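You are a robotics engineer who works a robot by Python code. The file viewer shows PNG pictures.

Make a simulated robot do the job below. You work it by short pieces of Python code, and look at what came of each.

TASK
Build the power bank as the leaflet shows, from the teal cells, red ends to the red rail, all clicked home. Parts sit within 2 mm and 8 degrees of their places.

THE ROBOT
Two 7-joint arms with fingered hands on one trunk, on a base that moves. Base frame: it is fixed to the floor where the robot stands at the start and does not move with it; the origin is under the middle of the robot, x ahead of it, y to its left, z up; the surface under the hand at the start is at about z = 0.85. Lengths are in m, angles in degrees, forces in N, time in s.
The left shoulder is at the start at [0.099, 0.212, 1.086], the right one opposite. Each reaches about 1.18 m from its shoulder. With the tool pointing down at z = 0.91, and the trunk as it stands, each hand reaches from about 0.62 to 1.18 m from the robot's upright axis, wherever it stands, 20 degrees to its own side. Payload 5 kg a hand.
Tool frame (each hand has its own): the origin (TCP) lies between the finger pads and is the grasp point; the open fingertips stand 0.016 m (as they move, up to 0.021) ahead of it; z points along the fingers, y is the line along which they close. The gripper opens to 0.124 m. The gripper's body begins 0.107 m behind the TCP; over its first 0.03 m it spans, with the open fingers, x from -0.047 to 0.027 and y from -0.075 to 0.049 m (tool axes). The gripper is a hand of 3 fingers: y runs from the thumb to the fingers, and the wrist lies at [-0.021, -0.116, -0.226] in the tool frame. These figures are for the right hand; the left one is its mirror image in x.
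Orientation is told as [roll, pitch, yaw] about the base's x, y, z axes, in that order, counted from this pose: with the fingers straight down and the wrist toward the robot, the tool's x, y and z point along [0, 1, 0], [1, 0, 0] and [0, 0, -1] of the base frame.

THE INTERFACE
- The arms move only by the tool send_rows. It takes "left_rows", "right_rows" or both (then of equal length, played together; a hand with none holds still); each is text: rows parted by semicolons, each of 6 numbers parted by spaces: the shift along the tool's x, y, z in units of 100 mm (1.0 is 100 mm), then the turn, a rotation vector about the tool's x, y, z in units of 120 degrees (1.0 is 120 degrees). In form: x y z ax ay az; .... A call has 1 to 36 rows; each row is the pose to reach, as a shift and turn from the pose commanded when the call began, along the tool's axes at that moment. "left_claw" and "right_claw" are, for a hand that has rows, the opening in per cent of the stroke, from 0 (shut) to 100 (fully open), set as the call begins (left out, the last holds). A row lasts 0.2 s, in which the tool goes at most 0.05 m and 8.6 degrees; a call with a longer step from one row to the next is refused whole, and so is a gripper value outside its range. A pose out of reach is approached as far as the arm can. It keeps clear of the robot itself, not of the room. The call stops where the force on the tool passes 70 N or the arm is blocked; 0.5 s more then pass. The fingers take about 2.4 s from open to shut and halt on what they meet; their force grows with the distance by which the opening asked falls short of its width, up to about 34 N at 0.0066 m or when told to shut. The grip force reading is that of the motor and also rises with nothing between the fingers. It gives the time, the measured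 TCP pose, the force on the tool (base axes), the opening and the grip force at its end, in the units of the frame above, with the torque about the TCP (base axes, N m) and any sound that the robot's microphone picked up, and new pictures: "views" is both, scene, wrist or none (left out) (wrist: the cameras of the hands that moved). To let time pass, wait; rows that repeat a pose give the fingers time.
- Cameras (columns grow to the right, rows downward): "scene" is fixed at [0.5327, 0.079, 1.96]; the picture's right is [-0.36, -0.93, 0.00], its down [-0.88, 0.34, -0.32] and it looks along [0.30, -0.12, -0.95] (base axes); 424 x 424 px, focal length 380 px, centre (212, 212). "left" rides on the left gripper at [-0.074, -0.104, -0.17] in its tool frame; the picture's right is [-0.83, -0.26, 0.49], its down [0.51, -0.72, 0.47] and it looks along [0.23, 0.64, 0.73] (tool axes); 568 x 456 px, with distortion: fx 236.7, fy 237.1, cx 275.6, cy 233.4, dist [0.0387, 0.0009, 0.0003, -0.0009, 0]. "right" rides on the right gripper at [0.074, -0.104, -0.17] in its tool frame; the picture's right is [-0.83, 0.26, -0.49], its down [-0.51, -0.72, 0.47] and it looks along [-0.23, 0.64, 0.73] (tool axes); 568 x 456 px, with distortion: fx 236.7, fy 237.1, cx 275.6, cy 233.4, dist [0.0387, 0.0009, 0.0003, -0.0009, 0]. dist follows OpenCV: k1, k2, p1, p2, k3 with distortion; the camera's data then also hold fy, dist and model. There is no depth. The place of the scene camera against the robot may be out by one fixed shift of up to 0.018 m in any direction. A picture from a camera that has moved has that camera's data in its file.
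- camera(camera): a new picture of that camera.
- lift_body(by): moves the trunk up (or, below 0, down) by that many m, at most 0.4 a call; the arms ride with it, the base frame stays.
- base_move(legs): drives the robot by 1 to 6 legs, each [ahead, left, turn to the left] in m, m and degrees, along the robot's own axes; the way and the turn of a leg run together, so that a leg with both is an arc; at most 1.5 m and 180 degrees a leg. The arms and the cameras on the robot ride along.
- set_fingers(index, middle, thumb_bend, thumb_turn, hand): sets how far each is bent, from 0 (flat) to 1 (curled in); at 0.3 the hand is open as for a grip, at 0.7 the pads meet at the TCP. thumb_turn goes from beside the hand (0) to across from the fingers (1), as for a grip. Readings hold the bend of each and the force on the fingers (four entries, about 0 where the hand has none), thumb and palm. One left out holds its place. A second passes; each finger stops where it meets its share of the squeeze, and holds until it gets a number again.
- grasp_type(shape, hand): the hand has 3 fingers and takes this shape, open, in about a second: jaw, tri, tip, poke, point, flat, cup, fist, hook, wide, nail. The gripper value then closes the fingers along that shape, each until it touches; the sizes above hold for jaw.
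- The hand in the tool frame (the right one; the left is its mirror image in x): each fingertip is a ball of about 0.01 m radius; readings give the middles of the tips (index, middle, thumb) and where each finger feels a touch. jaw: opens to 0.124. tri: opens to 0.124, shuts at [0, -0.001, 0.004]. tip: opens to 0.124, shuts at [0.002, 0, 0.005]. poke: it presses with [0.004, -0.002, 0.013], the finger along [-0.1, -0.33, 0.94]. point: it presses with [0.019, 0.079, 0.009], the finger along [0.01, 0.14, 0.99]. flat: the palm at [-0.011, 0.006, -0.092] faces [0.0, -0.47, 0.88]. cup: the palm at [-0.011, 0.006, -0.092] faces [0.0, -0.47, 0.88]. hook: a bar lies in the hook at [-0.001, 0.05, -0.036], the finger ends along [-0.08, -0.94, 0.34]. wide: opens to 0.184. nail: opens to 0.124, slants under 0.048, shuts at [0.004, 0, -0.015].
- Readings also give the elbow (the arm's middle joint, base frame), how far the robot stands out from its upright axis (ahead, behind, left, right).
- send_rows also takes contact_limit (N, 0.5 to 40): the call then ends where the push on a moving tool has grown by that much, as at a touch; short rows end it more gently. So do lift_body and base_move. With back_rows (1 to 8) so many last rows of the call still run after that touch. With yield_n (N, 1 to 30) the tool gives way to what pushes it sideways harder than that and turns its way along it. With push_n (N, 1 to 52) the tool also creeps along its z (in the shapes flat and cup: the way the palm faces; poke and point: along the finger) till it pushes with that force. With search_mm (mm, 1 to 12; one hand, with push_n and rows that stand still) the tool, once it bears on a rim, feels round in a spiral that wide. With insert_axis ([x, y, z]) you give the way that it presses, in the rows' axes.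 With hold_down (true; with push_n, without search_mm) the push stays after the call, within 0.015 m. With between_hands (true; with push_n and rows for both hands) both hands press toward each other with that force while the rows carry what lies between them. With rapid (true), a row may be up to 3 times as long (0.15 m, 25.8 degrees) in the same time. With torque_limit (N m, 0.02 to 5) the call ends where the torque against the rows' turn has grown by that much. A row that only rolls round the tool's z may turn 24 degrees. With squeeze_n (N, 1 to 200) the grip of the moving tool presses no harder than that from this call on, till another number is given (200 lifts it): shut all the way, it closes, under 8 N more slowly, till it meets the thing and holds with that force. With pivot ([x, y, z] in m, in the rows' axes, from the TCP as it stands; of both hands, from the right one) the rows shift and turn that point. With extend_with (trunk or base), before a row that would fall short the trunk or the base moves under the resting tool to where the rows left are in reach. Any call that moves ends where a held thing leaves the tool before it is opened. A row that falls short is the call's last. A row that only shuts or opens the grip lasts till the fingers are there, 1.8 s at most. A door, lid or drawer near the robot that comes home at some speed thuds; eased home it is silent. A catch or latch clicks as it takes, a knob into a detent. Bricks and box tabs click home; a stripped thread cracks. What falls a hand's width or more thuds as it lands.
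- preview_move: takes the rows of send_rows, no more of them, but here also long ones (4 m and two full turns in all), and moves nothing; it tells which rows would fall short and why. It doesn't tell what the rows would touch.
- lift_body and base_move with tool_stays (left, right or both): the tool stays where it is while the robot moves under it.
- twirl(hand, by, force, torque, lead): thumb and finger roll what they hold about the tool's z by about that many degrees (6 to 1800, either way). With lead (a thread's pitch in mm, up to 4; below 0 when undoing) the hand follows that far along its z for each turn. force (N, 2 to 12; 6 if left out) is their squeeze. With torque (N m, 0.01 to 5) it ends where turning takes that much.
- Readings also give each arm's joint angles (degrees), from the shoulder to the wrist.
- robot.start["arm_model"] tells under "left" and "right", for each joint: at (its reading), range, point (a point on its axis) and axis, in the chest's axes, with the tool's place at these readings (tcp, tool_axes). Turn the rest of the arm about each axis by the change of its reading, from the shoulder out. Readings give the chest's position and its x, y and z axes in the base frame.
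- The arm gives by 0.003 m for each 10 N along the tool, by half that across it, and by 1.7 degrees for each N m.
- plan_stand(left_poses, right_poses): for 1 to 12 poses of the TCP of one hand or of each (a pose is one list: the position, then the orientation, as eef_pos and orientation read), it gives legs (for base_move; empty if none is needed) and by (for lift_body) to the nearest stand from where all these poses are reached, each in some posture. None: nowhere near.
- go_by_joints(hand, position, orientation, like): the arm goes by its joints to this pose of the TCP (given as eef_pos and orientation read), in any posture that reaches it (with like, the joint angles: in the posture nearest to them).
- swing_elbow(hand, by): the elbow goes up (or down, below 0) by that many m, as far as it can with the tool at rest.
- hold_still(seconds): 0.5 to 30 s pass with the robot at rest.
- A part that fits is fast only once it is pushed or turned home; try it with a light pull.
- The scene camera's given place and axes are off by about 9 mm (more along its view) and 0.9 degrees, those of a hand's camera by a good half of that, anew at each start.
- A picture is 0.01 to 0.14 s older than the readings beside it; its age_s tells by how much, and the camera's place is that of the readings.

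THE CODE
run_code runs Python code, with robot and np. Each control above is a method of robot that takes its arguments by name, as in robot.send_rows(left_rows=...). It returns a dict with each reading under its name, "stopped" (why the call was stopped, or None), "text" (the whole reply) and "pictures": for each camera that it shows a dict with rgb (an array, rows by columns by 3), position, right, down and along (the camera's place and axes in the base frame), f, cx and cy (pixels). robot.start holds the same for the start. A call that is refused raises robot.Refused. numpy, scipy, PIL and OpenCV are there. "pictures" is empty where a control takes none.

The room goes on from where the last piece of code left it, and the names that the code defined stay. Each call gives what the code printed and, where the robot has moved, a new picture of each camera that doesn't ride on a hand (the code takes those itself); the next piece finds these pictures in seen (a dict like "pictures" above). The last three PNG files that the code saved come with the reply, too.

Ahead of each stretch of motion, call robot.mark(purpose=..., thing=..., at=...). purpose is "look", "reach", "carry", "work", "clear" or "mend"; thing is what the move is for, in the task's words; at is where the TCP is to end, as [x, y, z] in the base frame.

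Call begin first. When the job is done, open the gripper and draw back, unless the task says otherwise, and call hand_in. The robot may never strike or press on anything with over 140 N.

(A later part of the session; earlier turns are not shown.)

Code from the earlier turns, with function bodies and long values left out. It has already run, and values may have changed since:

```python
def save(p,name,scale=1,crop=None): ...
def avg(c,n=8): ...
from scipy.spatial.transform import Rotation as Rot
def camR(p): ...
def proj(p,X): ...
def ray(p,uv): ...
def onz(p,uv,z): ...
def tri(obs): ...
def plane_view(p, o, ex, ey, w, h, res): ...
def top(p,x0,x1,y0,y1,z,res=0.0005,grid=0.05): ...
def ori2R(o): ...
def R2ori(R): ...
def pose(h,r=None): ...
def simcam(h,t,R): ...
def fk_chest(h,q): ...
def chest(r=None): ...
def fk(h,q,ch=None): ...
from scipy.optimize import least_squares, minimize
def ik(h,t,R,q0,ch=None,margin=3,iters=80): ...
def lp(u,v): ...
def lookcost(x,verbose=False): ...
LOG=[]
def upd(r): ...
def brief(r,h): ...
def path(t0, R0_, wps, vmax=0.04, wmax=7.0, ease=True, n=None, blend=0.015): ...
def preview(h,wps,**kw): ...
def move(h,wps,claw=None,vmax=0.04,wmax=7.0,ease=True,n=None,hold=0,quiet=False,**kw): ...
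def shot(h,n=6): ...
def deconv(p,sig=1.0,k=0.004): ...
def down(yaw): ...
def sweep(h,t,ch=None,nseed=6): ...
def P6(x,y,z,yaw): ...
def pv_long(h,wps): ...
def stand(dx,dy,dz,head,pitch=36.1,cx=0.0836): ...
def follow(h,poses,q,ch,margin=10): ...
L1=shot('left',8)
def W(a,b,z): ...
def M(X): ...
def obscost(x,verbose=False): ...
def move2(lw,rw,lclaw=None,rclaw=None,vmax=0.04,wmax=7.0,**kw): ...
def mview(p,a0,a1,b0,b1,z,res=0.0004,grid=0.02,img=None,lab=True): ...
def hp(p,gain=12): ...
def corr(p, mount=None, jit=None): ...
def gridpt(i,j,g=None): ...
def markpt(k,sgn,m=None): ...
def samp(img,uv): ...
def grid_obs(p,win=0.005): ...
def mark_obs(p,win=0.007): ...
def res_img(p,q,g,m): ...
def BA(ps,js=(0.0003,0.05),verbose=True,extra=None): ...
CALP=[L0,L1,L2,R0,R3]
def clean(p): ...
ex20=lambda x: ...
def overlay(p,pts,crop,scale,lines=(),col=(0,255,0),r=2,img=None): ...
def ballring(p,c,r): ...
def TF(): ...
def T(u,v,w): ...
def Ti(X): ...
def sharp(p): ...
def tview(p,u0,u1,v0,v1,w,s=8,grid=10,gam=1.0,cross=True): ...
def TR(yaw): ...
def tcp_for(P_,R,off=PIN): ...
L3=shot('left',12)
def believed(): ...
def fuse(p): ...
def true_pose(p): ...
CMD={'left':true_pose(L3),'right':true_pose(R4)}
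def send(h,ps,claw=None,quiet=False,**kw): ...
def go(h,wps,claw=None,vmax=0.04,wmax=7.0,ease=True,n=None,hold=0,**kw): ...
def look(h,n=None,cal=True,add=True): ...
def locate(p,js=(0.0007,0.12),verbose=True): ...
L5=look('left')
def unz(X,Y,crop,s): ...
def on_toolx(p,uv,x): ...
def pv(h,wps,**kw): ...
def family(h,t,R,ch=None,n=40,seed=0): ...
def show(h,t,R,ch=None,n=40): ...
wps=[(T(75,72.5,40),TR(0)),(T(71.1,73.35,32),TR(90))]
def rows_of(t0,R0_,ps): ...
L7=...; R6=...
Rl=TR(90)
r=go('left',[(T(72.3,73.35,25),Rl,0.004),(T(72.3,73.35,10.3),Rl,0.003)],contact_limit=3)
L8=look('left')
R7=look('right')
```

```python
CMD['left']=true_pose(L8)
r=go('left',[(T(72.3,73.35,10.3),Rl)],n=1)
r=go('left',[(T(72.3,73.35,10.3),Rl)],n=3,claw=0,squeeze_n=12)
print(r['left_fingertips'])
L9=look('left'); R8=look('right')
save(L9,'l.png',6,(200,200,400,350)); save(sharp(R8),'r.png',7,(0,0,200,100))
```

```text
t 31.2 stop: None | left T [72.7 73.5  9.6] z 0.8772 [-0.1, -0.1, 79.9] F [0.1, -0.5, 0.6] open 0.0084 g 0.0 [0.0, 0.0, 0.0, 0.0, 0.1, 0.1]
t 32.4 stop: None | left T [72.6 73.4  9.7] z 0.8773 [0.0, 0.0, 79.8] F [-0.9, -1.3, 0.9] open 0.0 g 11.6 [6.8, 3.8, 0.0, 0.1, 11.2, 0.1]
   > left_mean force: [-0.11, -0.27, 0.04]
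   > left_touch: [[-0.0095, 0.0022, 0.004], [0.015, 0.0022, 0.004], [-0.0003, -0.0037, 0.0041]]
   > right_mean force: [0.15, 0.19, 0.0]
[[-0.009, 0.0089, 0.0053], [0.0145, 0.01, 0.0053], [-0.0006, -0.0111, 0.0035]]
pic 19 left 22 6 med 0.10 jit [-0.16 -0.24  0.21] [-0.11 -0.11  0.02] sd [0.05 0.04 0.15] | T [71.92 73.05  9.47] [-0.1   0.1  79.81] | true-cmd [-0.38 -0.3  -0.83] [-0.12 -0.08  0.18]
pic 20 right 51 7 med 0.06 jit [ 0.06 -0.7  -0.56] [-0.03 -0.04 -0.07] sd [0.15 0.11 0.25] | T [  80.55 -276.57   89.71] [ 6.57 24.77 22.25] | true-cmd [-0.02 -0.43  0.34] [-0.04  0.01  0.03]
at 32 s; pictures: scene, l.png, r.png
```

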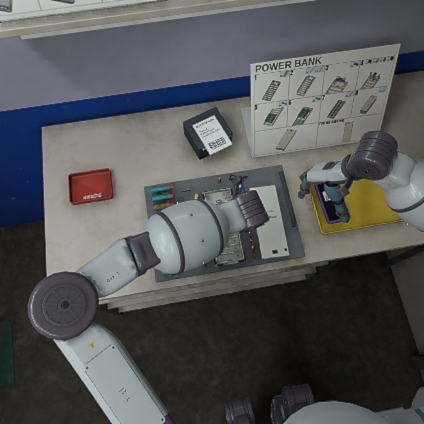

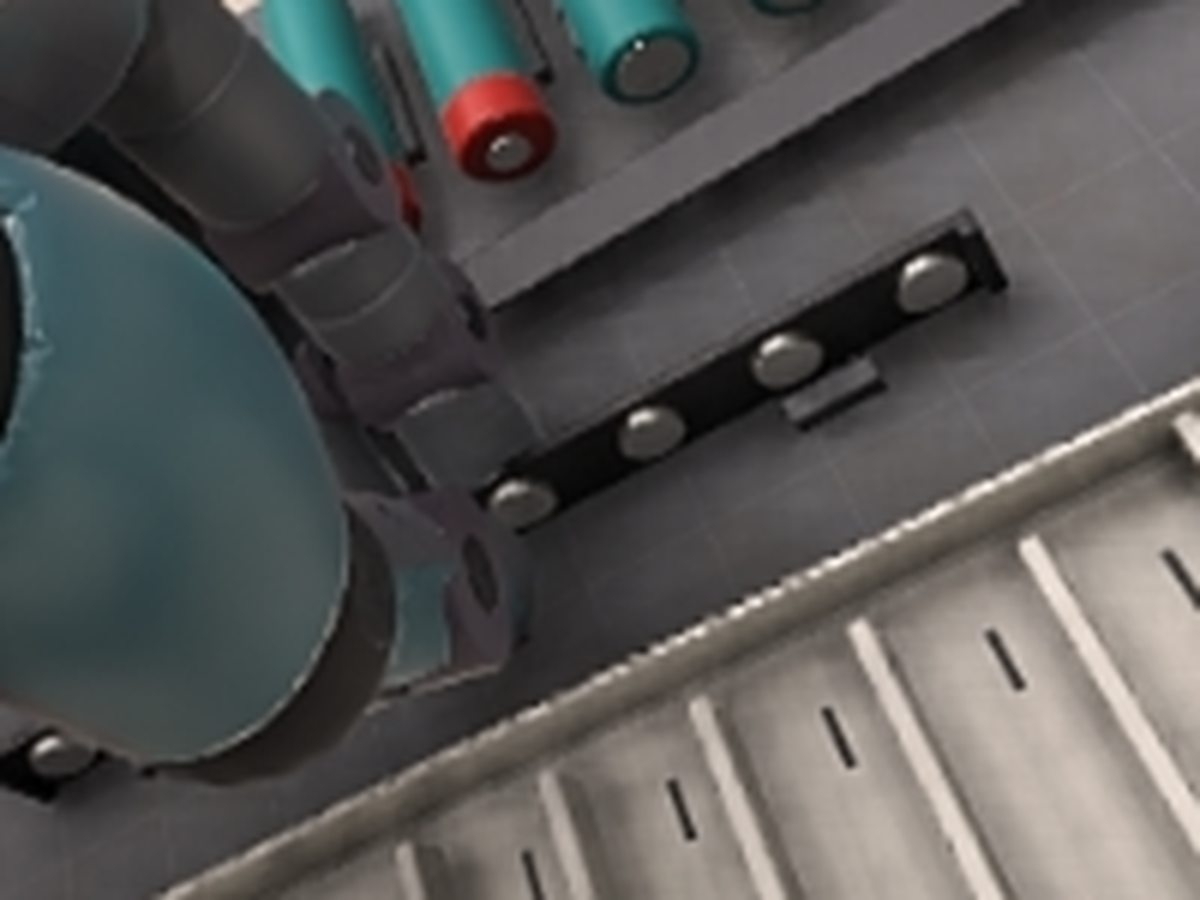

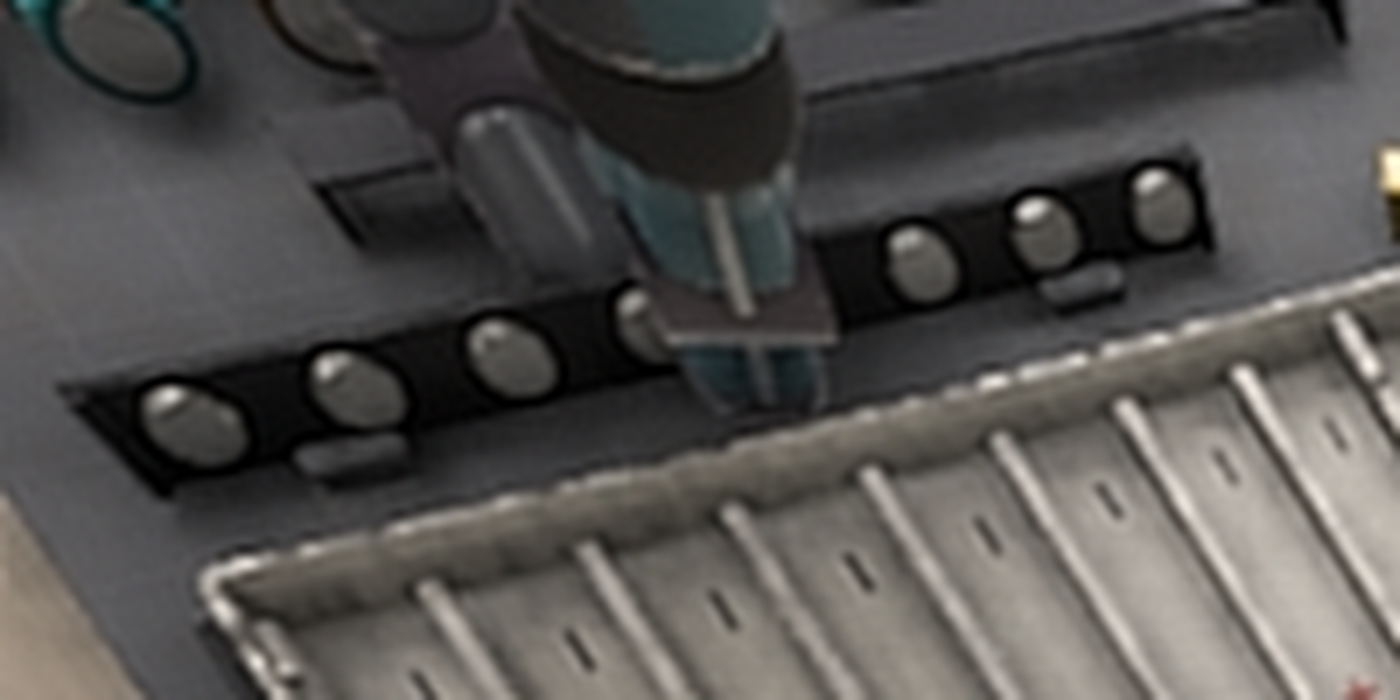

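```python
robot.mark(purpose='carry',thing='the black rail',at=[float(v) for v in T(76.5,36.65,24)])
r=go('left',[(T(72.3,73.35,18),Rl,0.004),(T(72.5,72,35),Rl,0.009),(T(76.5,42,36),Rl,0.012),(T(76.7,36.8,33),Rl,0.005)])
print(r['left_fingertips'])
L10=look('left'); R9=look('right')
save(L10,'l.png',5,(190,200,440,400)); save(sharp(R9),'r.png',6,(0,0,240,110))
```

```text
t 34.6 stop: None | left T [77.3 37.3 32.5] z 0.9001 [-0.1, -0.1, 79.9] F [0.5, -0.3, -0.6] open 0.0 g 12.1 [7.1, 4.0, 0.1, 0.0, 11.3, 0.0]
   > left_touch: [[-0.0091, 0.0021, 0.0045], [0.0158, 0.0023, 0.0043], [0.0001, -0.0023, 0.0039]]
[[-0.009, 0.0089, 0.0053], [0.0156, 0.0094, 0.0051], [-0.0006, -0.0111, 0.0035]]
pic 21 left 28 8 med 0.07 jit [ 0.36 -0.82  0.37] [0.04 0.02 0.04] sd [0.07 0.07 0.13] | T [78.04 37.04 32.89] [ 0.02 -0.12 79.92] | true-cmd [ 1.34  0.24 -0.11] [ 0.13 -0.    0.28]
pic 22 right 54 7 med 0.08 jit [ 0.14 -0.68 -0.36] [-0.05 -0.01 -0.06] sd [0.15 0.1  0.24] | T [  80.7  -276.14   89.92] [ 6.56 24.81 22.26] | true-cmd [0.13 0.   0.54] [-0.07  0.04  0.04]
at 35 s; pictures: scene, l.png, r.png
```

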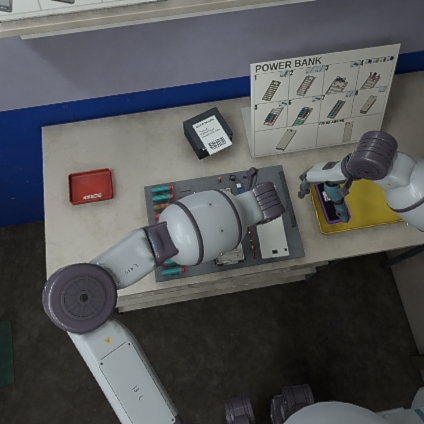

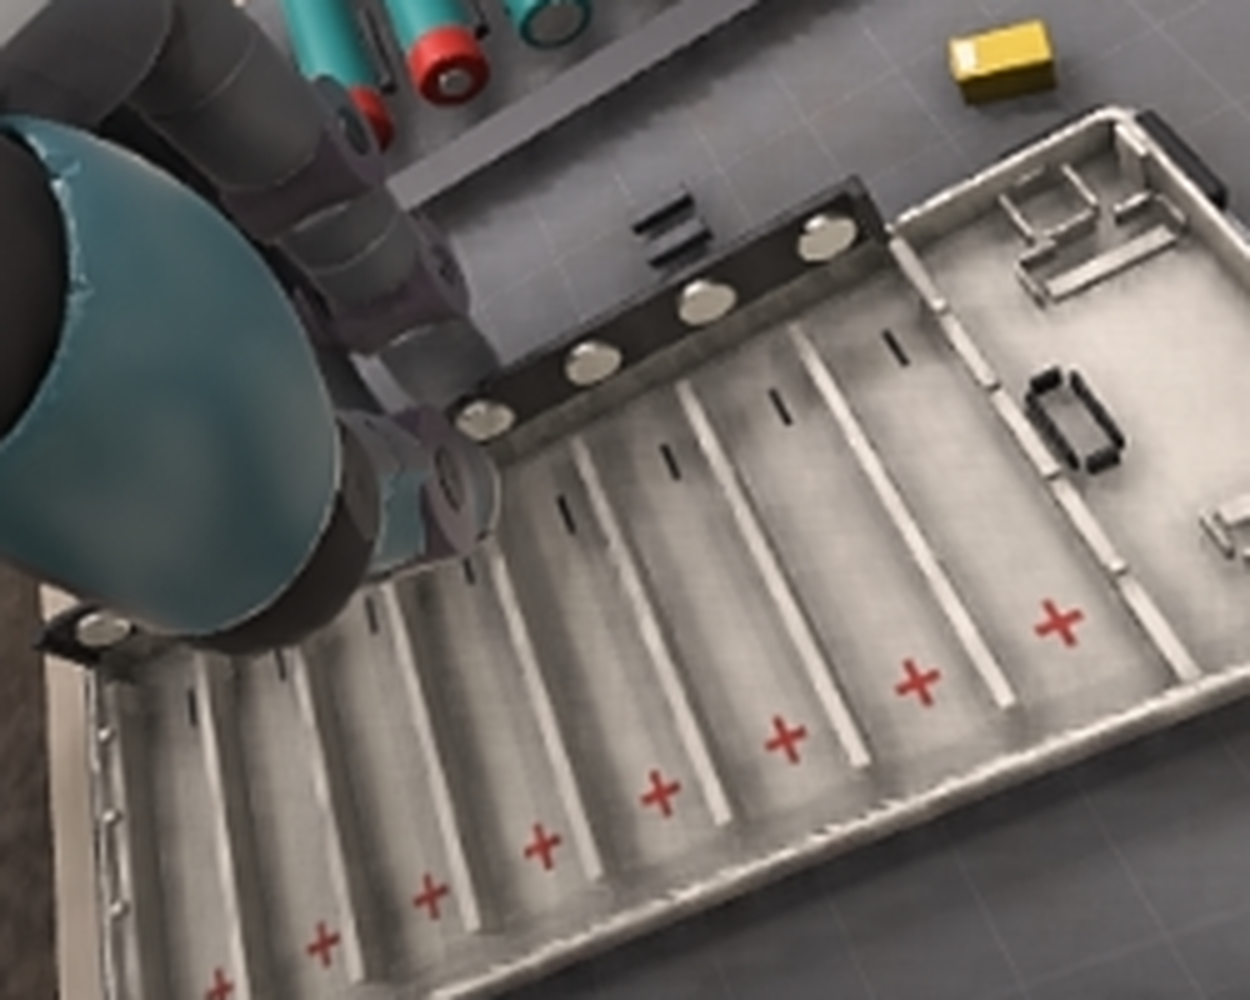

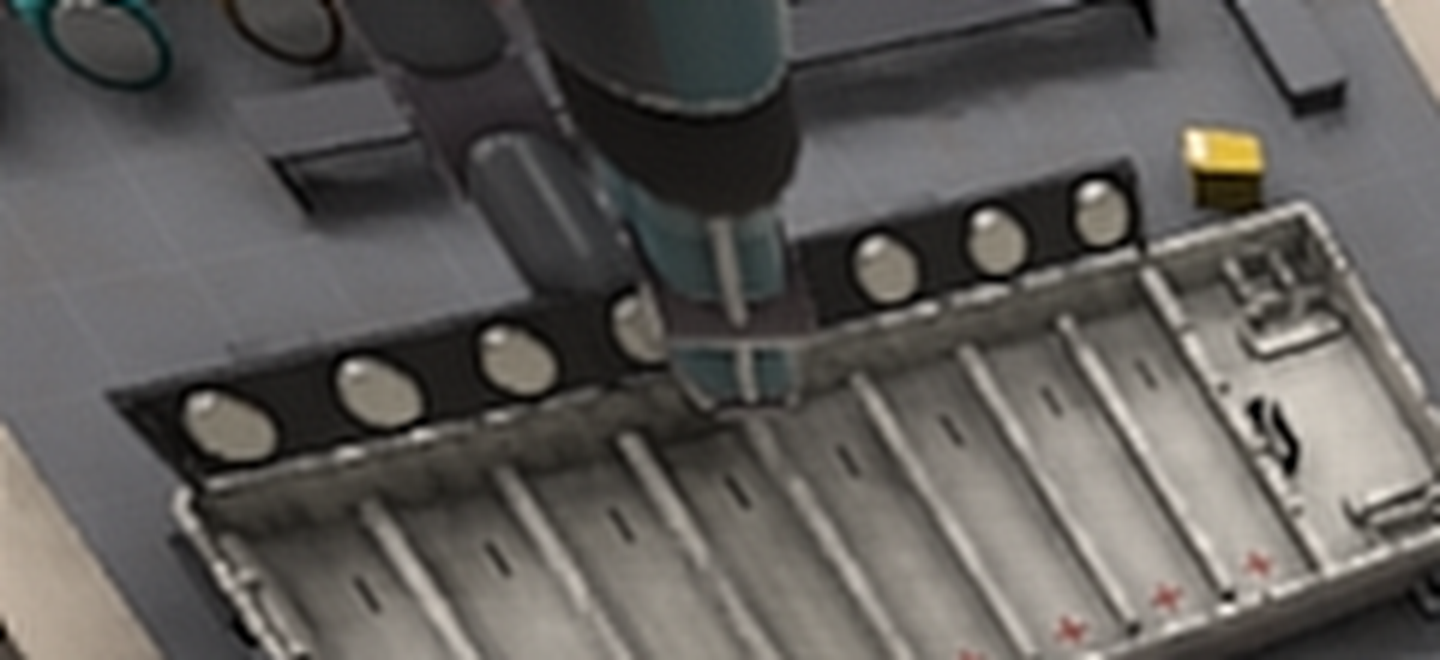

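```python
def objT(x):  # x: u,v,w (mm), rx,ry,rz (deg) in tray frame
    Rm=Rot.from_euler('xyz',x[3:6],degrees=True).as_matrix()
    def f(P_):
        Q=np.asarray(P_,float)@Rm.T+x[:3]; return T(Q[...,0],Q[...,1],Q[...,2])
    return f
def chan(p,ch):
    f=p['f32']
    if ch=='g': return f.mean(2)
    if ch=='red': return f[...,0]-f[...,1]
    if ch=='blue': return f[...,2]-f[...,0]
    if ch=='yel': return (f[...,0]+f[...,1])/2-f[...,2]
    if ch=='sat': return f.max(2)-f.min(2)
    if ch=='teal': return f[...,1]-f[...,0]
    if ch=='pur': return (f[...,0]+f[...,2])/2-f[...,1]
def edge_fit(model,x0,sig,win=(3,2,1.5),step=2.0,thr=2.0,verbose=True):
    # model(x)-> list of (pic,A,B,inside_point,polarity,channel), world points; polarity +1: inside brighter, -1 darker, 0 any
    x=np.array(x0,float); x0=x.copy(); sig=np.array(sig,float); Q={}
    for wn in win:
        E=model(x); obs=[]
        for n,(p,A,B,I,pol,ch) in enumerate(E):
            if p['id'] not in Q: Q[p['id']]=corr(p)
            q=Q[p['id']]; img=chan(p,ch)
            L=np.linalg.norm(proj(q,A)-proj(q,B)); m=max(1,int(round(L/step)))
            s=(np.arange(m)+.5)/m; X=A+np.outer(s,B-A); uv=proj(q,X); tg=proj(q,X+(B-A)*1e-3)-uv; tg/=np.linalg.norm(tg,axis=1)[:,None]
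            nr=np.c_[-tg[:,1],tg[:,0]]; ins=proj(q,X+I)-uv; nr*=np.sign((ins*nr).sum(1))[:,None]
            o=np.arange(-wn-1,wn+1.01,0.125)
            pr=np.mean([samp(img,uv[:,None]+o[None,:,None]*nr[:,None]+k*tg[:,None]) for k in (-.7,0,.7)],0)
            gr=(pr[:,8:]-pr[:,:-8]); og=o[4:-4]; gr=np.abs(gr) if pol==0 else gr*pol
            for i in range(m):
                if not(2<uv[i,0]<565 and 2<uv[i,1]<453): continue
                k=np.argmax(gr[i])
                if k<2 or k>len(og)-3 or gr[i,k]<thr: continue
                w=np.maximum(gr[i]-0.7*gr[i,k],0)*(np.abs(og-og[k])<1.2); d=(w*og).sum()/w.sum()
                obs.append((n,s[i],*(uv[i]+d*nr[i]),*nr[i]))
        obs=np.array(obs)
        def resid(x):
            E=model(x); r=np.zeros(len(obs))
            for n,(p,A,B,I,pol,ch) in enumerate(E):
                k=obs[:,0]==n
                if k.any(): r[k]=((obs[k,2:4]-proj(Q[p['id']],A+np.outer(obs[k,1],B-A)))*obs[k,4:6]).sum(1)
            return r
        cnt=np.bincount(obs[:,0].astype(int),minlength=len(E)); wt=1/np.sqrt(np.maximum(1,cnt[obs[:,0].astype(int)]/8))
        def fun(x):
            r=resid(x)/0.25; return np.r_[wt*np.sign(r)*np.sqrt(4*np.log1p(r*r/4)),(x-x0)/sig]
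        o=least_squares(fun,x,x_scale=np.minimum(sig,1)); x=o.x
    sd=np.sqrt(np.diag(np.linalg.inv(o.jac.T@o.jac))); r=resid(x)
    if verbose:
        print('x',np.round(x,2),'\nsd',np.round(sd,2))
        print(' '.join('%d:%d/%.2f'%(E[n][0]['id'],cnt[n],np.median(r[obs[:,0]==n])) if cnt[n] else '-' for n in range(len(E))))
    return x
def box_lines(f,lo,hi):
    c=np.array([[a,b,d] for a in (lo[0],hi[0]) for b in (lo[1],hi[1]) for d in (lo[2],hi[2])],float); c=f(c)
    return [c[[i,j]] for i in range(8) for j in range(i+1,8) if bin(i^j).count('1')==1]
def rail_edges(x,views,dims,side=1,ch='g',pol=-1):
    # side=+1: outer face toward +v (black). views: (pic,[x-ranges])
    f=objT(x); Lh,t,h,lip=dims; E=[]; o=f([0,0,0]); Rm=Rot.from_euler('xyz',x[3:6],degrees=True).as_matrix()
    dv=lambda d:f(d)-o
    for p,rngs,ends in views:
        c=Rm.T@(Ti(corr(p)['position'])-x[:3]); sy=np.sign(c[1])
        for a,b in rngs:
            E.append((p,f([a,-sy*t/2,h/2]),f([b,-sy*t/2,h/2]),dv([0,sy,-1]),pol,ch))
            E.append((p,f([a,sy*t/2,-h/2]),f([b,sy*t/2,-h/2]),dv([0,-sy,1]),pol,ch))
        yo,yi=side*t/2,side*(t/2-lip); ynear,yfar=(yo,yi) if sy*side>0 else (yi,yo)
        for e in ends:
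            if c[0]*e<Lh:
                E.append((p,f([e*Lh,ynear,-h/2+2]),f([e*Lh,ynear,h/2-2]),dv([-e,0,0]),pol,ch))
                E.append((p,f([e*Lh,yo-side*.8,h/2]),f([e*Lh,yi+side*.8,h/2]),dv([-e,0,0]),pol,ch))
            else: E.append((p,f([e*Lh,yfar,-h/2+2]),f([e*Lh,yfar,h/2-2]),dv([-e,0,0]),pol,ch))
    return E
views=[(L7,[(28,48),(68,82)],[1]),(L3,[(-82,-70),(-50,-20)],[-1]),(L5,[(-82,-70),(-50,-20)],[-1]),(R6,[(-82,-70),(-50,-25),(25,45),(68,82)],[-1,1]),(L1,[(10,45),(68,82)],[1])]
xr=edge_fit(lambda x:rail_edges(x,views,x[6:10]),[71.1,72.5,-0.35,0,0,0,88.15,2.2,15.3,4.3],[2,2,2,1,.3,1,1,.5,1,.3])
RD=xr[6:10]
views=[(L10,[(18,82)],[1,-1]),(R9,[(-82,-30),(25,82)],[-1,1])]
xh=edge_fit(lambda x:rail_edges(x,views,RD),[77.2,36.6,23,0,0,0],[3,3,3,8,3,3])
def rail_lines(x,dims,side=1):
    f=objT(x); Lh,t,h,lip=dims; y=sorted([side*t/2,side*(t/2-lip)])
    return box_lines(f,(-Lh,-t/2,-h/2),(Lh,t/2,h/2))+box_lines(f,(-Lh,y[0],-h/2),(-Lh+2.2,y[1],h/2))+box_lines(f,(Lh-2.2,y[0],-h/2),(Lh,y[1],h/2))
save(overlay(corr(L10),[],(190,220,390,350),7,rail_lines(xh,RD)),'l.png'); save(overlay(corr(R9),[],(0,10,220,110),7,rail_lines(xh,RD),img=sharp(R9)),'r.png')
```

```text
x [70.83 72.28 -0.89  3.11  0.02 -0.01 88.07  1.75 14.79  3.49] 
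sd [0.06 0.03 0.04 0.22 0.04 0.03 0.07 0.17 0.26 0.26]
15:11/0.39 15:10/-0.25 15:8/0.42 15:7/-0.39 15:2/0.03 15:1/-0.39 8:7/-0.06 8:7/0.02 8:17/-0.06 8:16/0.05 8:3/-0.04 8:1/-0.29 12:7/-0.00 12:7/-0.04 12:16/0.01 12:15/-0.03 12:3/-0.15 12:1/-0.38 16:7/0.03 16:6/-0.20 16:13/0.05 16:12/0.14 16:9/-0.74 16:8/0.27 16:5/-0.48 16:5/0.34 16:6/0.38 16:1/-0.18 16:4/0.38 16:1/0.28 4:6/0.06 4:16/-0.10 4:4/0.30 4:6/-0.06 4:2/-0.49 4:1/-0.64
x [77.16 37.22 23.59 -4.9  -0.4  -0.26] 
sd [0.07 0.13 0.15 0.48 0.12 0.1 ]
21:38/1.09 21:36/-0.01 21:4/0.04 21:1/-0.22 21:4/-0.02 - 22:30/-0.03 22:28/0.02 22:24/-0.10 22:23/0.11 22:7/0.21 22:1/-0.06 22:5/0.41 22:1/0.29
at 35 s; pictures: l.png, r.png
```

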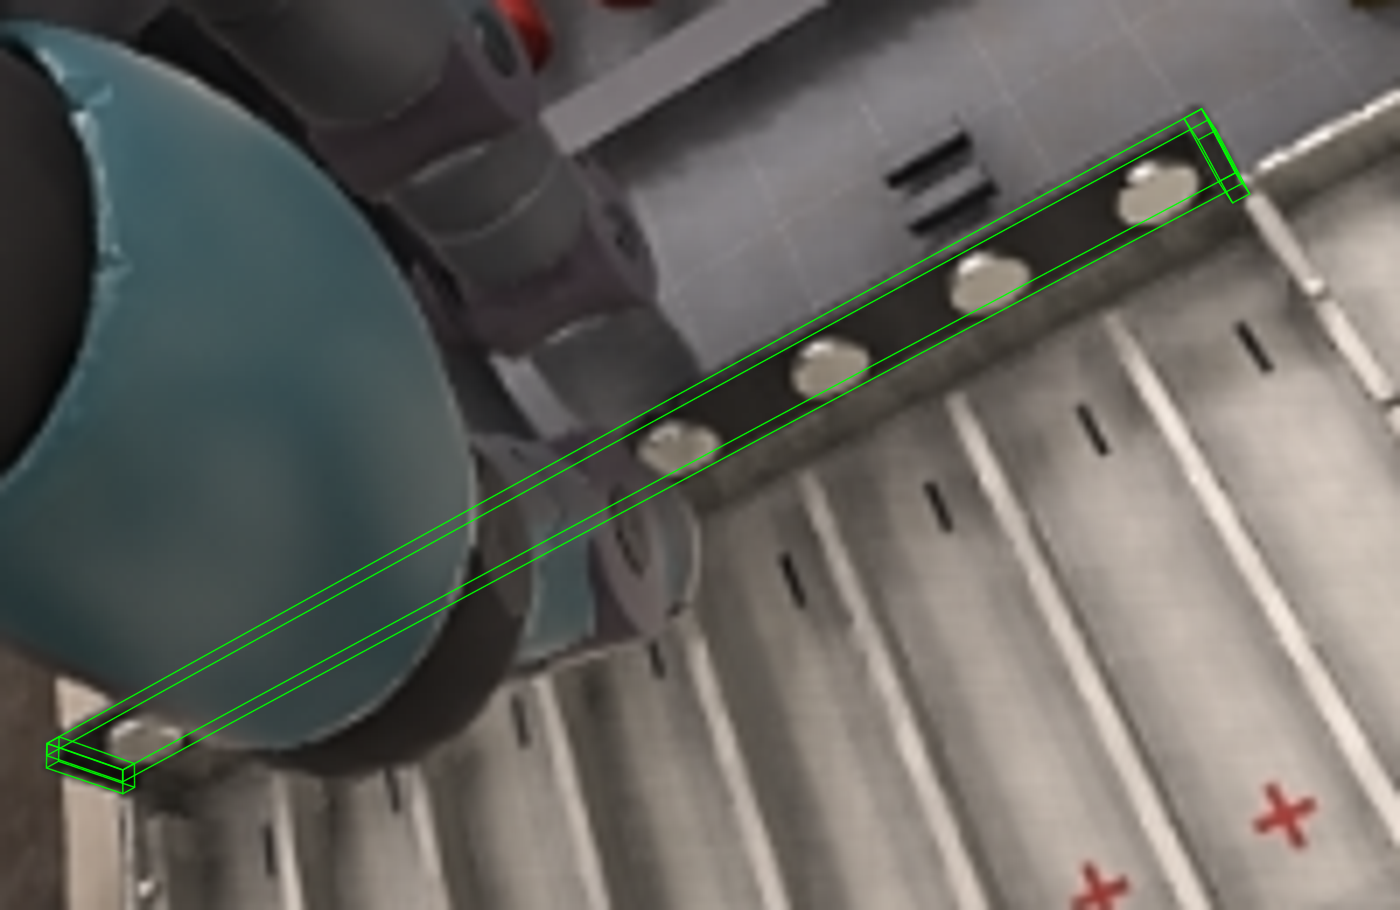

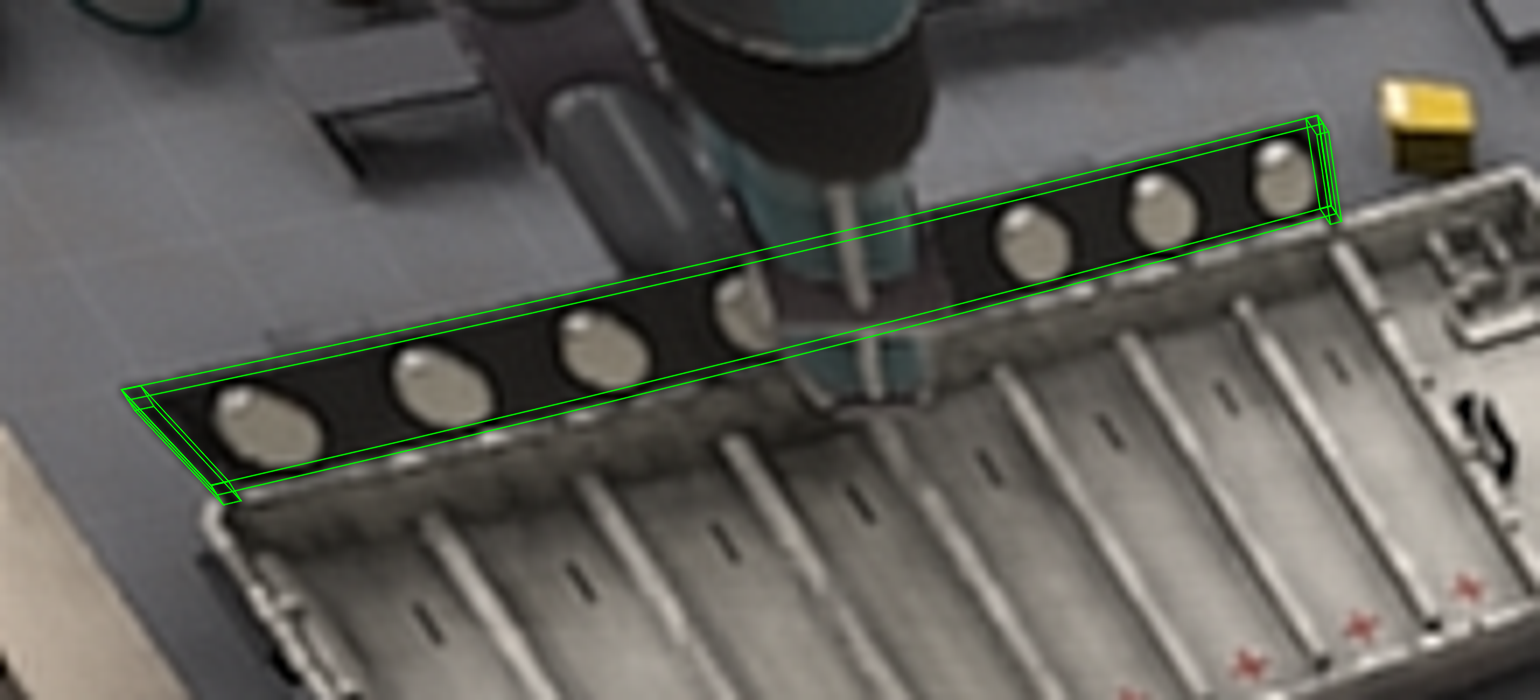

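```python
BX=-76.55+22.2*np.arange(8)
def button_px(p,x,k,side=1,ch='g',lev=None):
    f=objT(x); q=corr(p); c=np.array([BX[k],-side*2.2,0.8]); img=chan(p,ch)
    for it in range(3):
        a,b=np.meshgrid(np.linspace(-7.5,7.5,61),np.linspace(-6.5,6.5,53)); Pp=np.stack([c[0]+a,c[1]+0*a,c[2]+b],-1)
        s=samp(img,proj(q,f(Pp)))
        if ch=='red': s=-s
        lo=np.percentile(s,15); mid=np.median(s[(a*a+b*b)<9]); m=np.clip((s-(lo+0.5*(mid-lo)))/(0.15*(mid-lo))+.5,0,1)*((a*a+b*b)<6.6**2)
        c=c+[(a*m).sum()/m.sum(),0,(b*m).sum()/m.sum()]
    return proj(q,f(c))
x_rest=[70.9,72.4,-0.4,0,0,0]; x_held=[77.1,36.6,23,0,0,0]
for nm,pl,pr,x in (('rest',L7,R6,x_rest),('rest',L8,R7,x_rest),('grip',L9,R8,x_rest),('held',L10,R9,x_held)):
    for k in (5,6,7):
        X,e=tri([(corr(pl),button_px(pl,x,k)),(corr(pr),button_px(pr,x,k))]); print(nm,k,np.round(Ti(X),2),e)
    print('   R only',[np.round(Ti(onz(corr(pr),button_px(pr,x,k),T(0,0,x[2]+0.8)[2]))[:2],2) for k in (0,1,2,5,6,7)])
```

```text
rest 5 [105.59  69.69   2.43] [array([-0.3, -0.1]), array([0.3, 0.2])]
rest 6 [127.57  70.     1.69] [array([-0., -0.]), array([0., 0.])]
rest 7 [149.67  69.24   3.08] [array([-0.2, -0. ]), array([0.1, 0.1])]
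   R only [array([-5.78, 71.64]), array([16.56, 71.19]), array([38.86, 71.48]), array([105.87,  72.13]), array([127.98,  71.34]), array([150.6 ,  72.16])]
rest 5 [105.56  70.06   2.61] [array([-0.2, -0.1]), array([0.2, 0.1])]
rest 6 [127.69  70.46   1.97] [array([0., 0.]), array([-0., -0.])]
rest 7 [149.66  69.89   3.1 ] [array([-0.1, -0. ]), array([0.1, 0. ])]
   R only [array([-5.6 , 72.34]), array([16.67, 72.2 ]), array([38.91, 72.31]), array([105.99,  72.55]), array([128.19,  72.07]), array([150.67,  72.76])]
grip 5 [105.81  70.59   2.67] [array([-0.2, -0.1]), array([0.2, 0.1])]
grip 6 [127.89  70.42   2.95] [array([-0., -0.]), array([0., 0.])]
grip 7 [150.03  70.36   3.21] [array([-0.2, -0. ]), array([0.1, 0.1])]
   R only [array([-5.37, 72.6 ]), array([16.83, 72.6 ]), array([39.13, 72.73]), array([106.25,  73.15]), array([128.69,  73.09]), array([151.05,  73.41])]
held 5 [111.75  34.65  25.41] [array([-0.1, -0. ]), array([0.1, 0.1])]
held 6 [133.9   34.4   25.74] [array([-0., -0.]), array([0., 0.])]
held 7 [156.09  34.34  25.92] [array([-0., -0.]), array([0., 0.])]
   R only [array([ 0.57, 35.86]), array([22.89, 35.95]), array([45.07, 35.92]), array([112.16,  36.34]), array([134.59,  36.36]), array([157.01,  36.47])]
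at 35 s; pictures: none, as the robot has not moved
```

```python
CMD['left']=true_pose(L10); Rh=CMD['left'][1]
r=go('left',[(T(76.55,36.25,30.9),Rh)],n=2)
L11=look('left'); R10=look('right')
def chk(pl,pr,x,side=1,ch='g',ks=(5,6,7)):
    for k in ks:
        X,e=tri([(corr(pl),button_px(pl,x,k,side,ch)),(corr(pr),button_px(pr,x,k,side,ch))]); print(k,np.round(Ti(X)-[BX[k]+0.3,-side*2.3,2.9],2),e)
chk(L11,R10,[75.6,36,21,0,0,0])
```

```text
t 35.3 stop: None | left T [76.2 36.4 31.2] z 0.8988 [0.1, 0.0, 79.8] F [-0.3, -0.9, 0.1] open 0.0 g 12.1 [7.2, 4.0, 0.1, 0.1, 11.2, 0.1]
   > left_touch: [[-0.01, 0.0023, 0.0044], [0.016, 0.002, 0.0042], [-0.0002, -0.0019, 0.0036]]
pic 23 left 31 8 med 0.07 jit [ 0.14 -0.7  -0.38] [ 0.02 -0.01  0.08] sd [0.07 0.06 0.13] | T [75.91 36.01 31.28] [ 0.03 -0.1  79.87] | true-cmd [-0.64 -0.24  0.38] [-0.02  0.01 -0.05]
pic 24 right 52 7 med 0.07 jit [ 0.13 -0.6  -0.56] [-0.03 -0.04 -0.07] sd [0.15 0.1  0.24] | T [  80.67 -276.4    89.61] [ 6.57 24.77 22.26] | true-cmd [ 0.1  -0.25  0.24] [-0.04  0.01  0.03]
5 [74.95 36.27 20.71] [array([-0.1, -0. ]), array([0.1, 0. ])]
6 [74.97 36.33 20.88] [array([-0.1, -0. ]), array([0.1, 0.1])]
7 [74.94 36.23 21.22] [array([-0.1, -0. ]), array([0.1, 0.1])]
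at 35 s; pictures: scene
```

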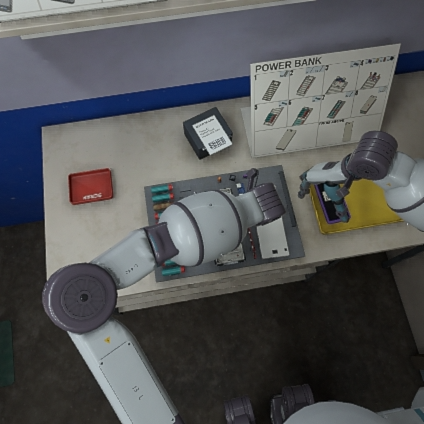

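```python
CMD['left']=true_pose(L11)
r=go('left',[(T(76.5,36.0,30.5),Rh,0.001),(T(76.5,36.0,23.0),Rh,0.001)],ease=False,contact_limit=2.5)
L12=look('left'); R11=look('right')
w=Ti(true_pose(L12)[0])[2]-10.3
chk(L12,R11,[75.6,36,w,0,0,0])
save(L12,'l.png',6,(190,220,420,380)); save(sharp(R11),'r.png',6,(0,0,240,120))
```

```text
t 37.5 stop: stopped in row 9 (left hand): the force on the tool changed by as much as was asked; the commanded pose now lies on the row's line, as far along as the tool got | left T [75.6 34.5 26.1] z 0.8937 [0.1, 0.1, 79.8] F [0.0, 0.2, 1.0] open 0.0 g 12.3 [7.4, 4.0, 0.1, 0.0, 11.4, 0.0]
   > left_touch: [[-0.009, 0.0024, 0.0036], [0.0159, 0.0024, 0.0038], [-0.0004, -0.001, 0.0037]]
   > stopped in row 9 (left hand): the force on the tool changed by as much as was asked; the commanded pose now lies on the row's line, as far along as the tool got
pic 25 left 30 8 med 0.07 jit [0.64 0.11 0.3 ] [ 0.16 -0.01  0.07] sd [0.07 0.06 0.12] | T [75.9  35.4  26.03] [ 0.05 -0.11 79.89] | true-cmd [ 0.29  0.88 -0.06] [ 0.2  -0.09  0.09]
pic 26 right 55 7 med 0.12 jit [ 0.16 -0.72 -0.53] [-0.   -0.01 -0.08] sd [0.15 0.1  0.24] | T [  80.62 -276.48   89.74] [ 6.6  24.79 22.26] | true-cmd [ 0.06 -0.34  0.36] [-0.02  0.04  0.02]
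5 [74.99 35.68 15.56] [array([-0.1, -0.1]), array([0.1, 0.1])]
6 [74.98 35.53 15.87] [array([-0., -0.]), array([0., 0.])]
7 [74.96 35.9  15.46] [array([-0.1, -0. ]), array([0., 0.])]
at 38 s; pictures: scene, l.png, r.png
```

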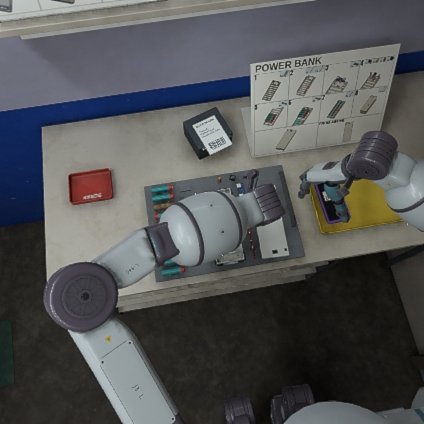

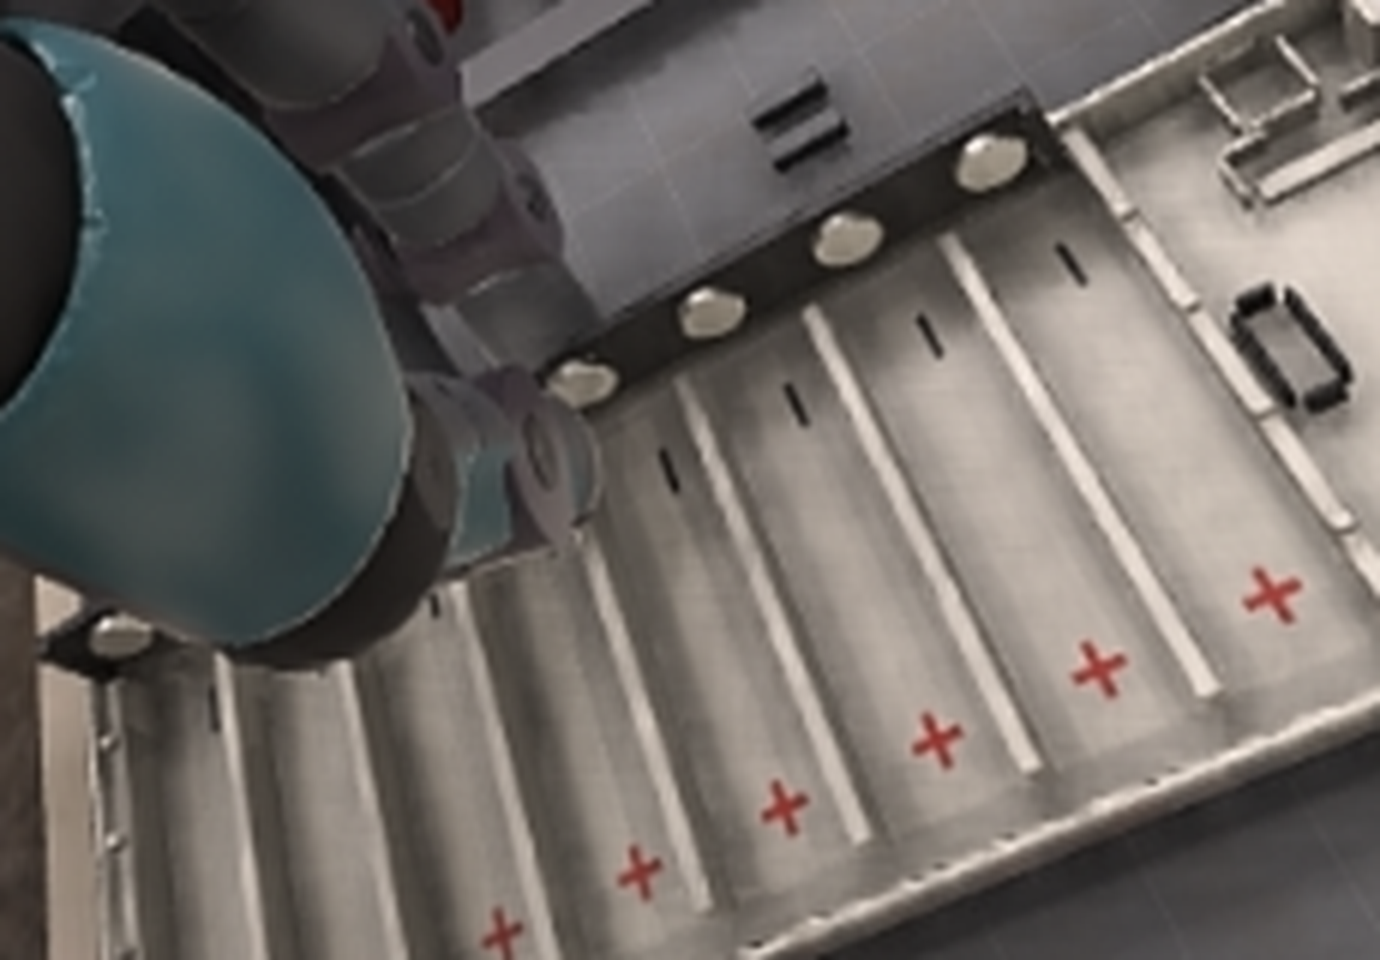

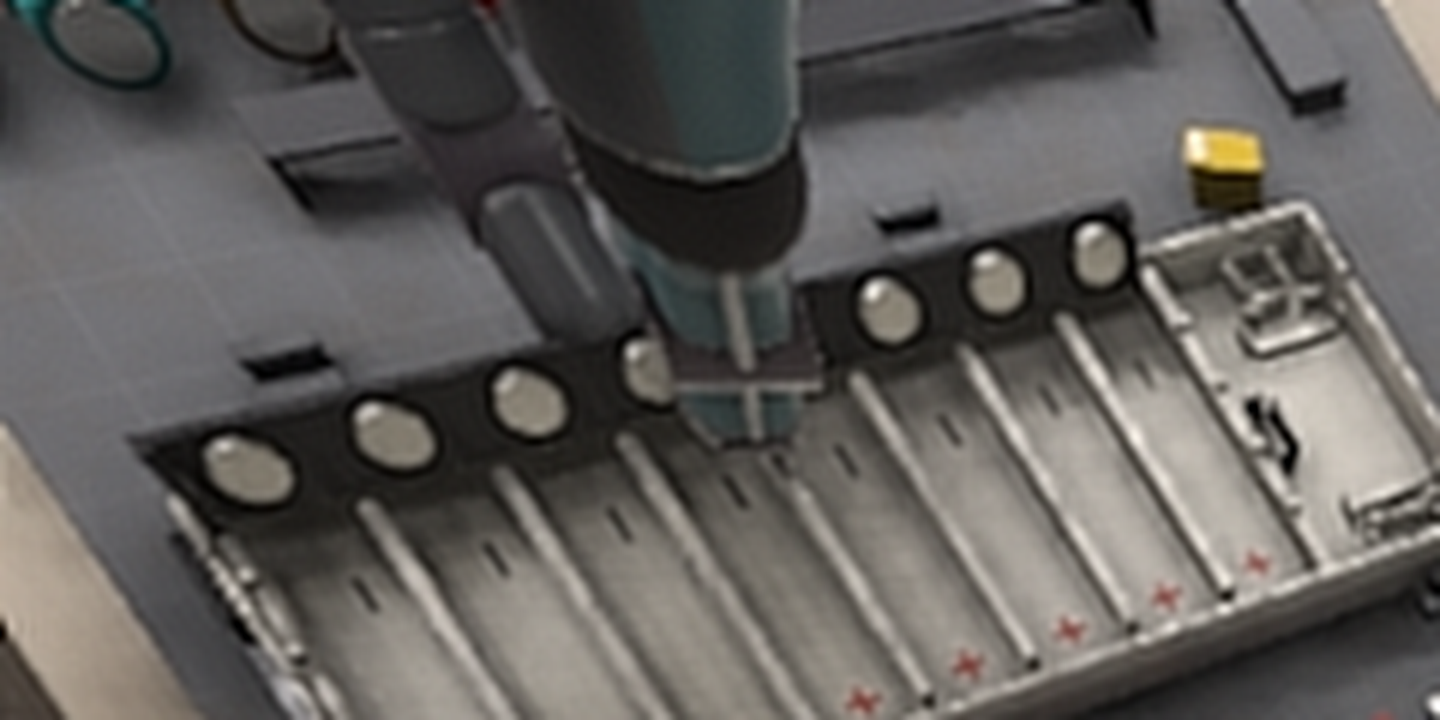

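```python
for l in LOG[-4:]: print(l['left_ft_force'],l['left_torque'],l['left_fingertips'])
views=[(R11,[(-82,-30),(25,82)],[-1,1]),(L12,[(18,82)],[1,-1])]
xh=edge_fit(lambda x:rail_edges(x,views,[88.1,2.0,15.0,4.0]),[75,35.7,15.6,-3,0,0],[1,1,1,4,3,3])
gm=lambda im:np.clip(255*(im/255.)**0.6,0,255).astype(np.uint8)
save(np.hstack([overlay(corr(L12),[],(190,310,240,360),14,img=gm(L12['f32'])),overlay(corr(R11),[],(15,60,65,110),14,img=gm(sharp(R11)))]),'l.png')
for k in (0,1,2,5,6,7): print(k,np.round(Ti(onz(corr(R11),button_px(R11,[75,35.7,15.6,0,0,0],k),T(0,0,18.5)[2]))[:2],2),np.round(Ti(onz(corr(R10),button_px(R10,[75,36.3,20.9,0,0,0],k),T(0,0,23.75)[2]))[:2],2))
```

```text
[-0.9, -1.3, 0.9] [-0.03, 0.01, 0.02] [[-0.009, 0.0089, 0.0053], [0.0145, 0.01, 0.0053], [-0.0006, -0.0111, 0.0035]]
[0.5, -0.3, -0.6] [0.0, 0.0, -0.02] [[-0.009, 0.0089, 0.0053], [0.0156, 0.0094, 0.0051], [-0.0006, -0.0111, 0.0035]]
[-0.3, -0.9, 0.1] [0.0, -0.01, 0.01] [[-0.009, 0.0089, 0.0053], [0.0156, 0.0094, 0.0051], [-0.0014, -0.0103, 0.0027]]
[0.0, 0.2, 1.0] [0.0, 0.0, 0.01] [[-0.009, 0.0089, 0.0053], [0.0156, 0.0094, 0.0051], [-0.0014, -0.0103, 0.0027]]
x [75.26 34.09 18.12 -6.67 -1.24 -1.06] 
sd [0.08 0.14 0.18 0.5  0.14 0.1 ]
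26:29/-0.09 26:23/-0.11 26:24/-0.08 26:11/-0.01 26:7/0.16 26:1/-0.22 26:3/1.72 26:1/1.51 25:38/0.15 25:37/-0.12 25:4/-0.25 25:1/0.34 25:4/-0.04 25:1/1.30
0 [-1.28 33.08] [-1.22 32.81]
1 [20.88 33.21] [20.86 33.07]
2 [43.   33.12] [43.01 33.34]
5 [109.68  33.47] [109.64  33.9 ]
6 [132.01  33.52] [131.89  34.16]
7 [154.01  33.5 ] [154.21  34.39]
at 38 s; pictures: l.png
```

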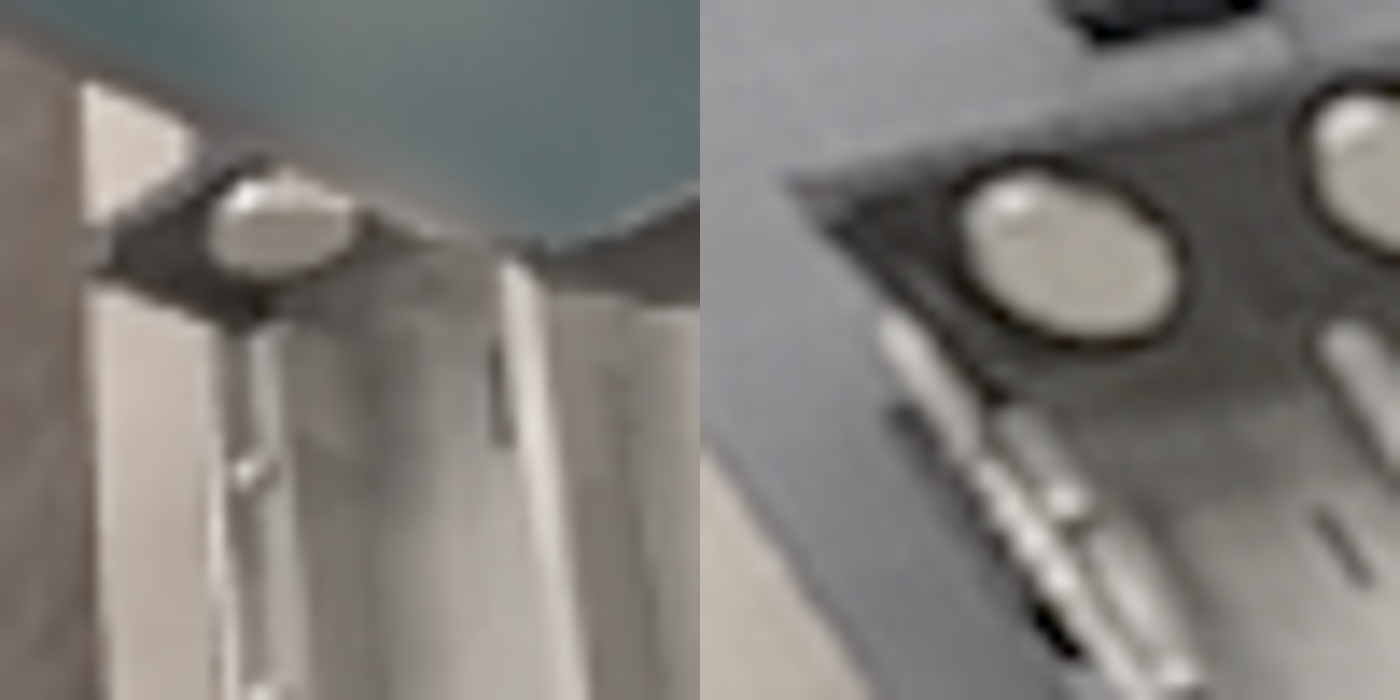

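```python
CMD['left']=true_pose(L12)
r=go('left',[(T(76.5,36.6,26.5),Rh,0.0006),(T(76.5,36.6,26.2),Rh,0.0003),(T(76.5,36.6,22.5),Rh,0.0008)],ease=False,contact_limit=3)
print(r['left_torque'])
L13=look('left'); R12=look('right')
w=Ti(true_pose(L13)[0])[2]-10.3
chk(L13,R12,[75.6,36,w,0,0,0])
for k in (0,1,2,5,6,7): print(k,np.round(Ti(onz(corr(R12),button_px(R12,[75.6,36,w,0,0,0],k),T(0,0,w+2.9)[2]))[:2],2))
save(L13,'l.png',6,(190,220,420,380)); save(sharp(R12),'r.png',6,(0,0,240,120))
```

```text
t 39.3 stop: stopped in row 6 (left hand): the force on the tool changed by as much as was asked; the commanded pose now lies on the row's line, as far along as the tool got | left T [76.3 36.2 24.7] z 0.8923 [0.1, 0.1, 79.8] F [0.0, 0.6, 0.0] open 0.0 g 12.1 [7.3, 4.1, 0.1, 0.0, 11.6, 0.0]
   > left_touch: [[-0.01, 0.0019, 0.0045], [0.016, 0.0018, 0.0035], [-0.0004, -0.0027, 0.0043]]
   > stopped in row 6 (left hand): the force on the tool changed by as much as was asked; the commanded pose now lies on the row's line, as far along as the tool got
[0.01, 0.02, -0.01]
pic 27 left 33 8 med 0.09 jit [ 0.43 -0.69  0.39] [ 0.05 -0.08  0.07] sd [0.07 0.05 0.12] | T [76.81 36.1  25.8 ] [-0.   -0.04 79.89] | true-cmd [ 0.49 -0.07  1.1 ] [ 0.12 -0.13  0.09]
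pic 28 right 54 7 med 0.08 jit [ 0.16 -0.69 -0.51] [-0.02 -0.02 -0.06] sd [0.15 0.1  0.24] | T [  80.61 -276.46   89.71] [ 6.59 24.79 22.28] | true-cmd [ 0.05 -0.31  0.34] [-0.03  0.03  0.04]
5 [75.95 36.39 15.36] [array([-0.1, -0.1]), array([0.1, 0.1])]
6 [75.86 36.42 15.59] [array([-0.1, -0.1]), array([0.1, 0.1])]
7 [75.89 36.67 15.35] [array([-0.2, -0.1]), array([0.1, 0.1])]
0 [-0.2  33.07]
1 [21.79 33.23]
2 [43.98 33.35]
5 [110.6   34.12]
6 [132.79  34.34]
7 [154.9   34.36]
at 39 s; pictures: scene, l.png, r.png
```

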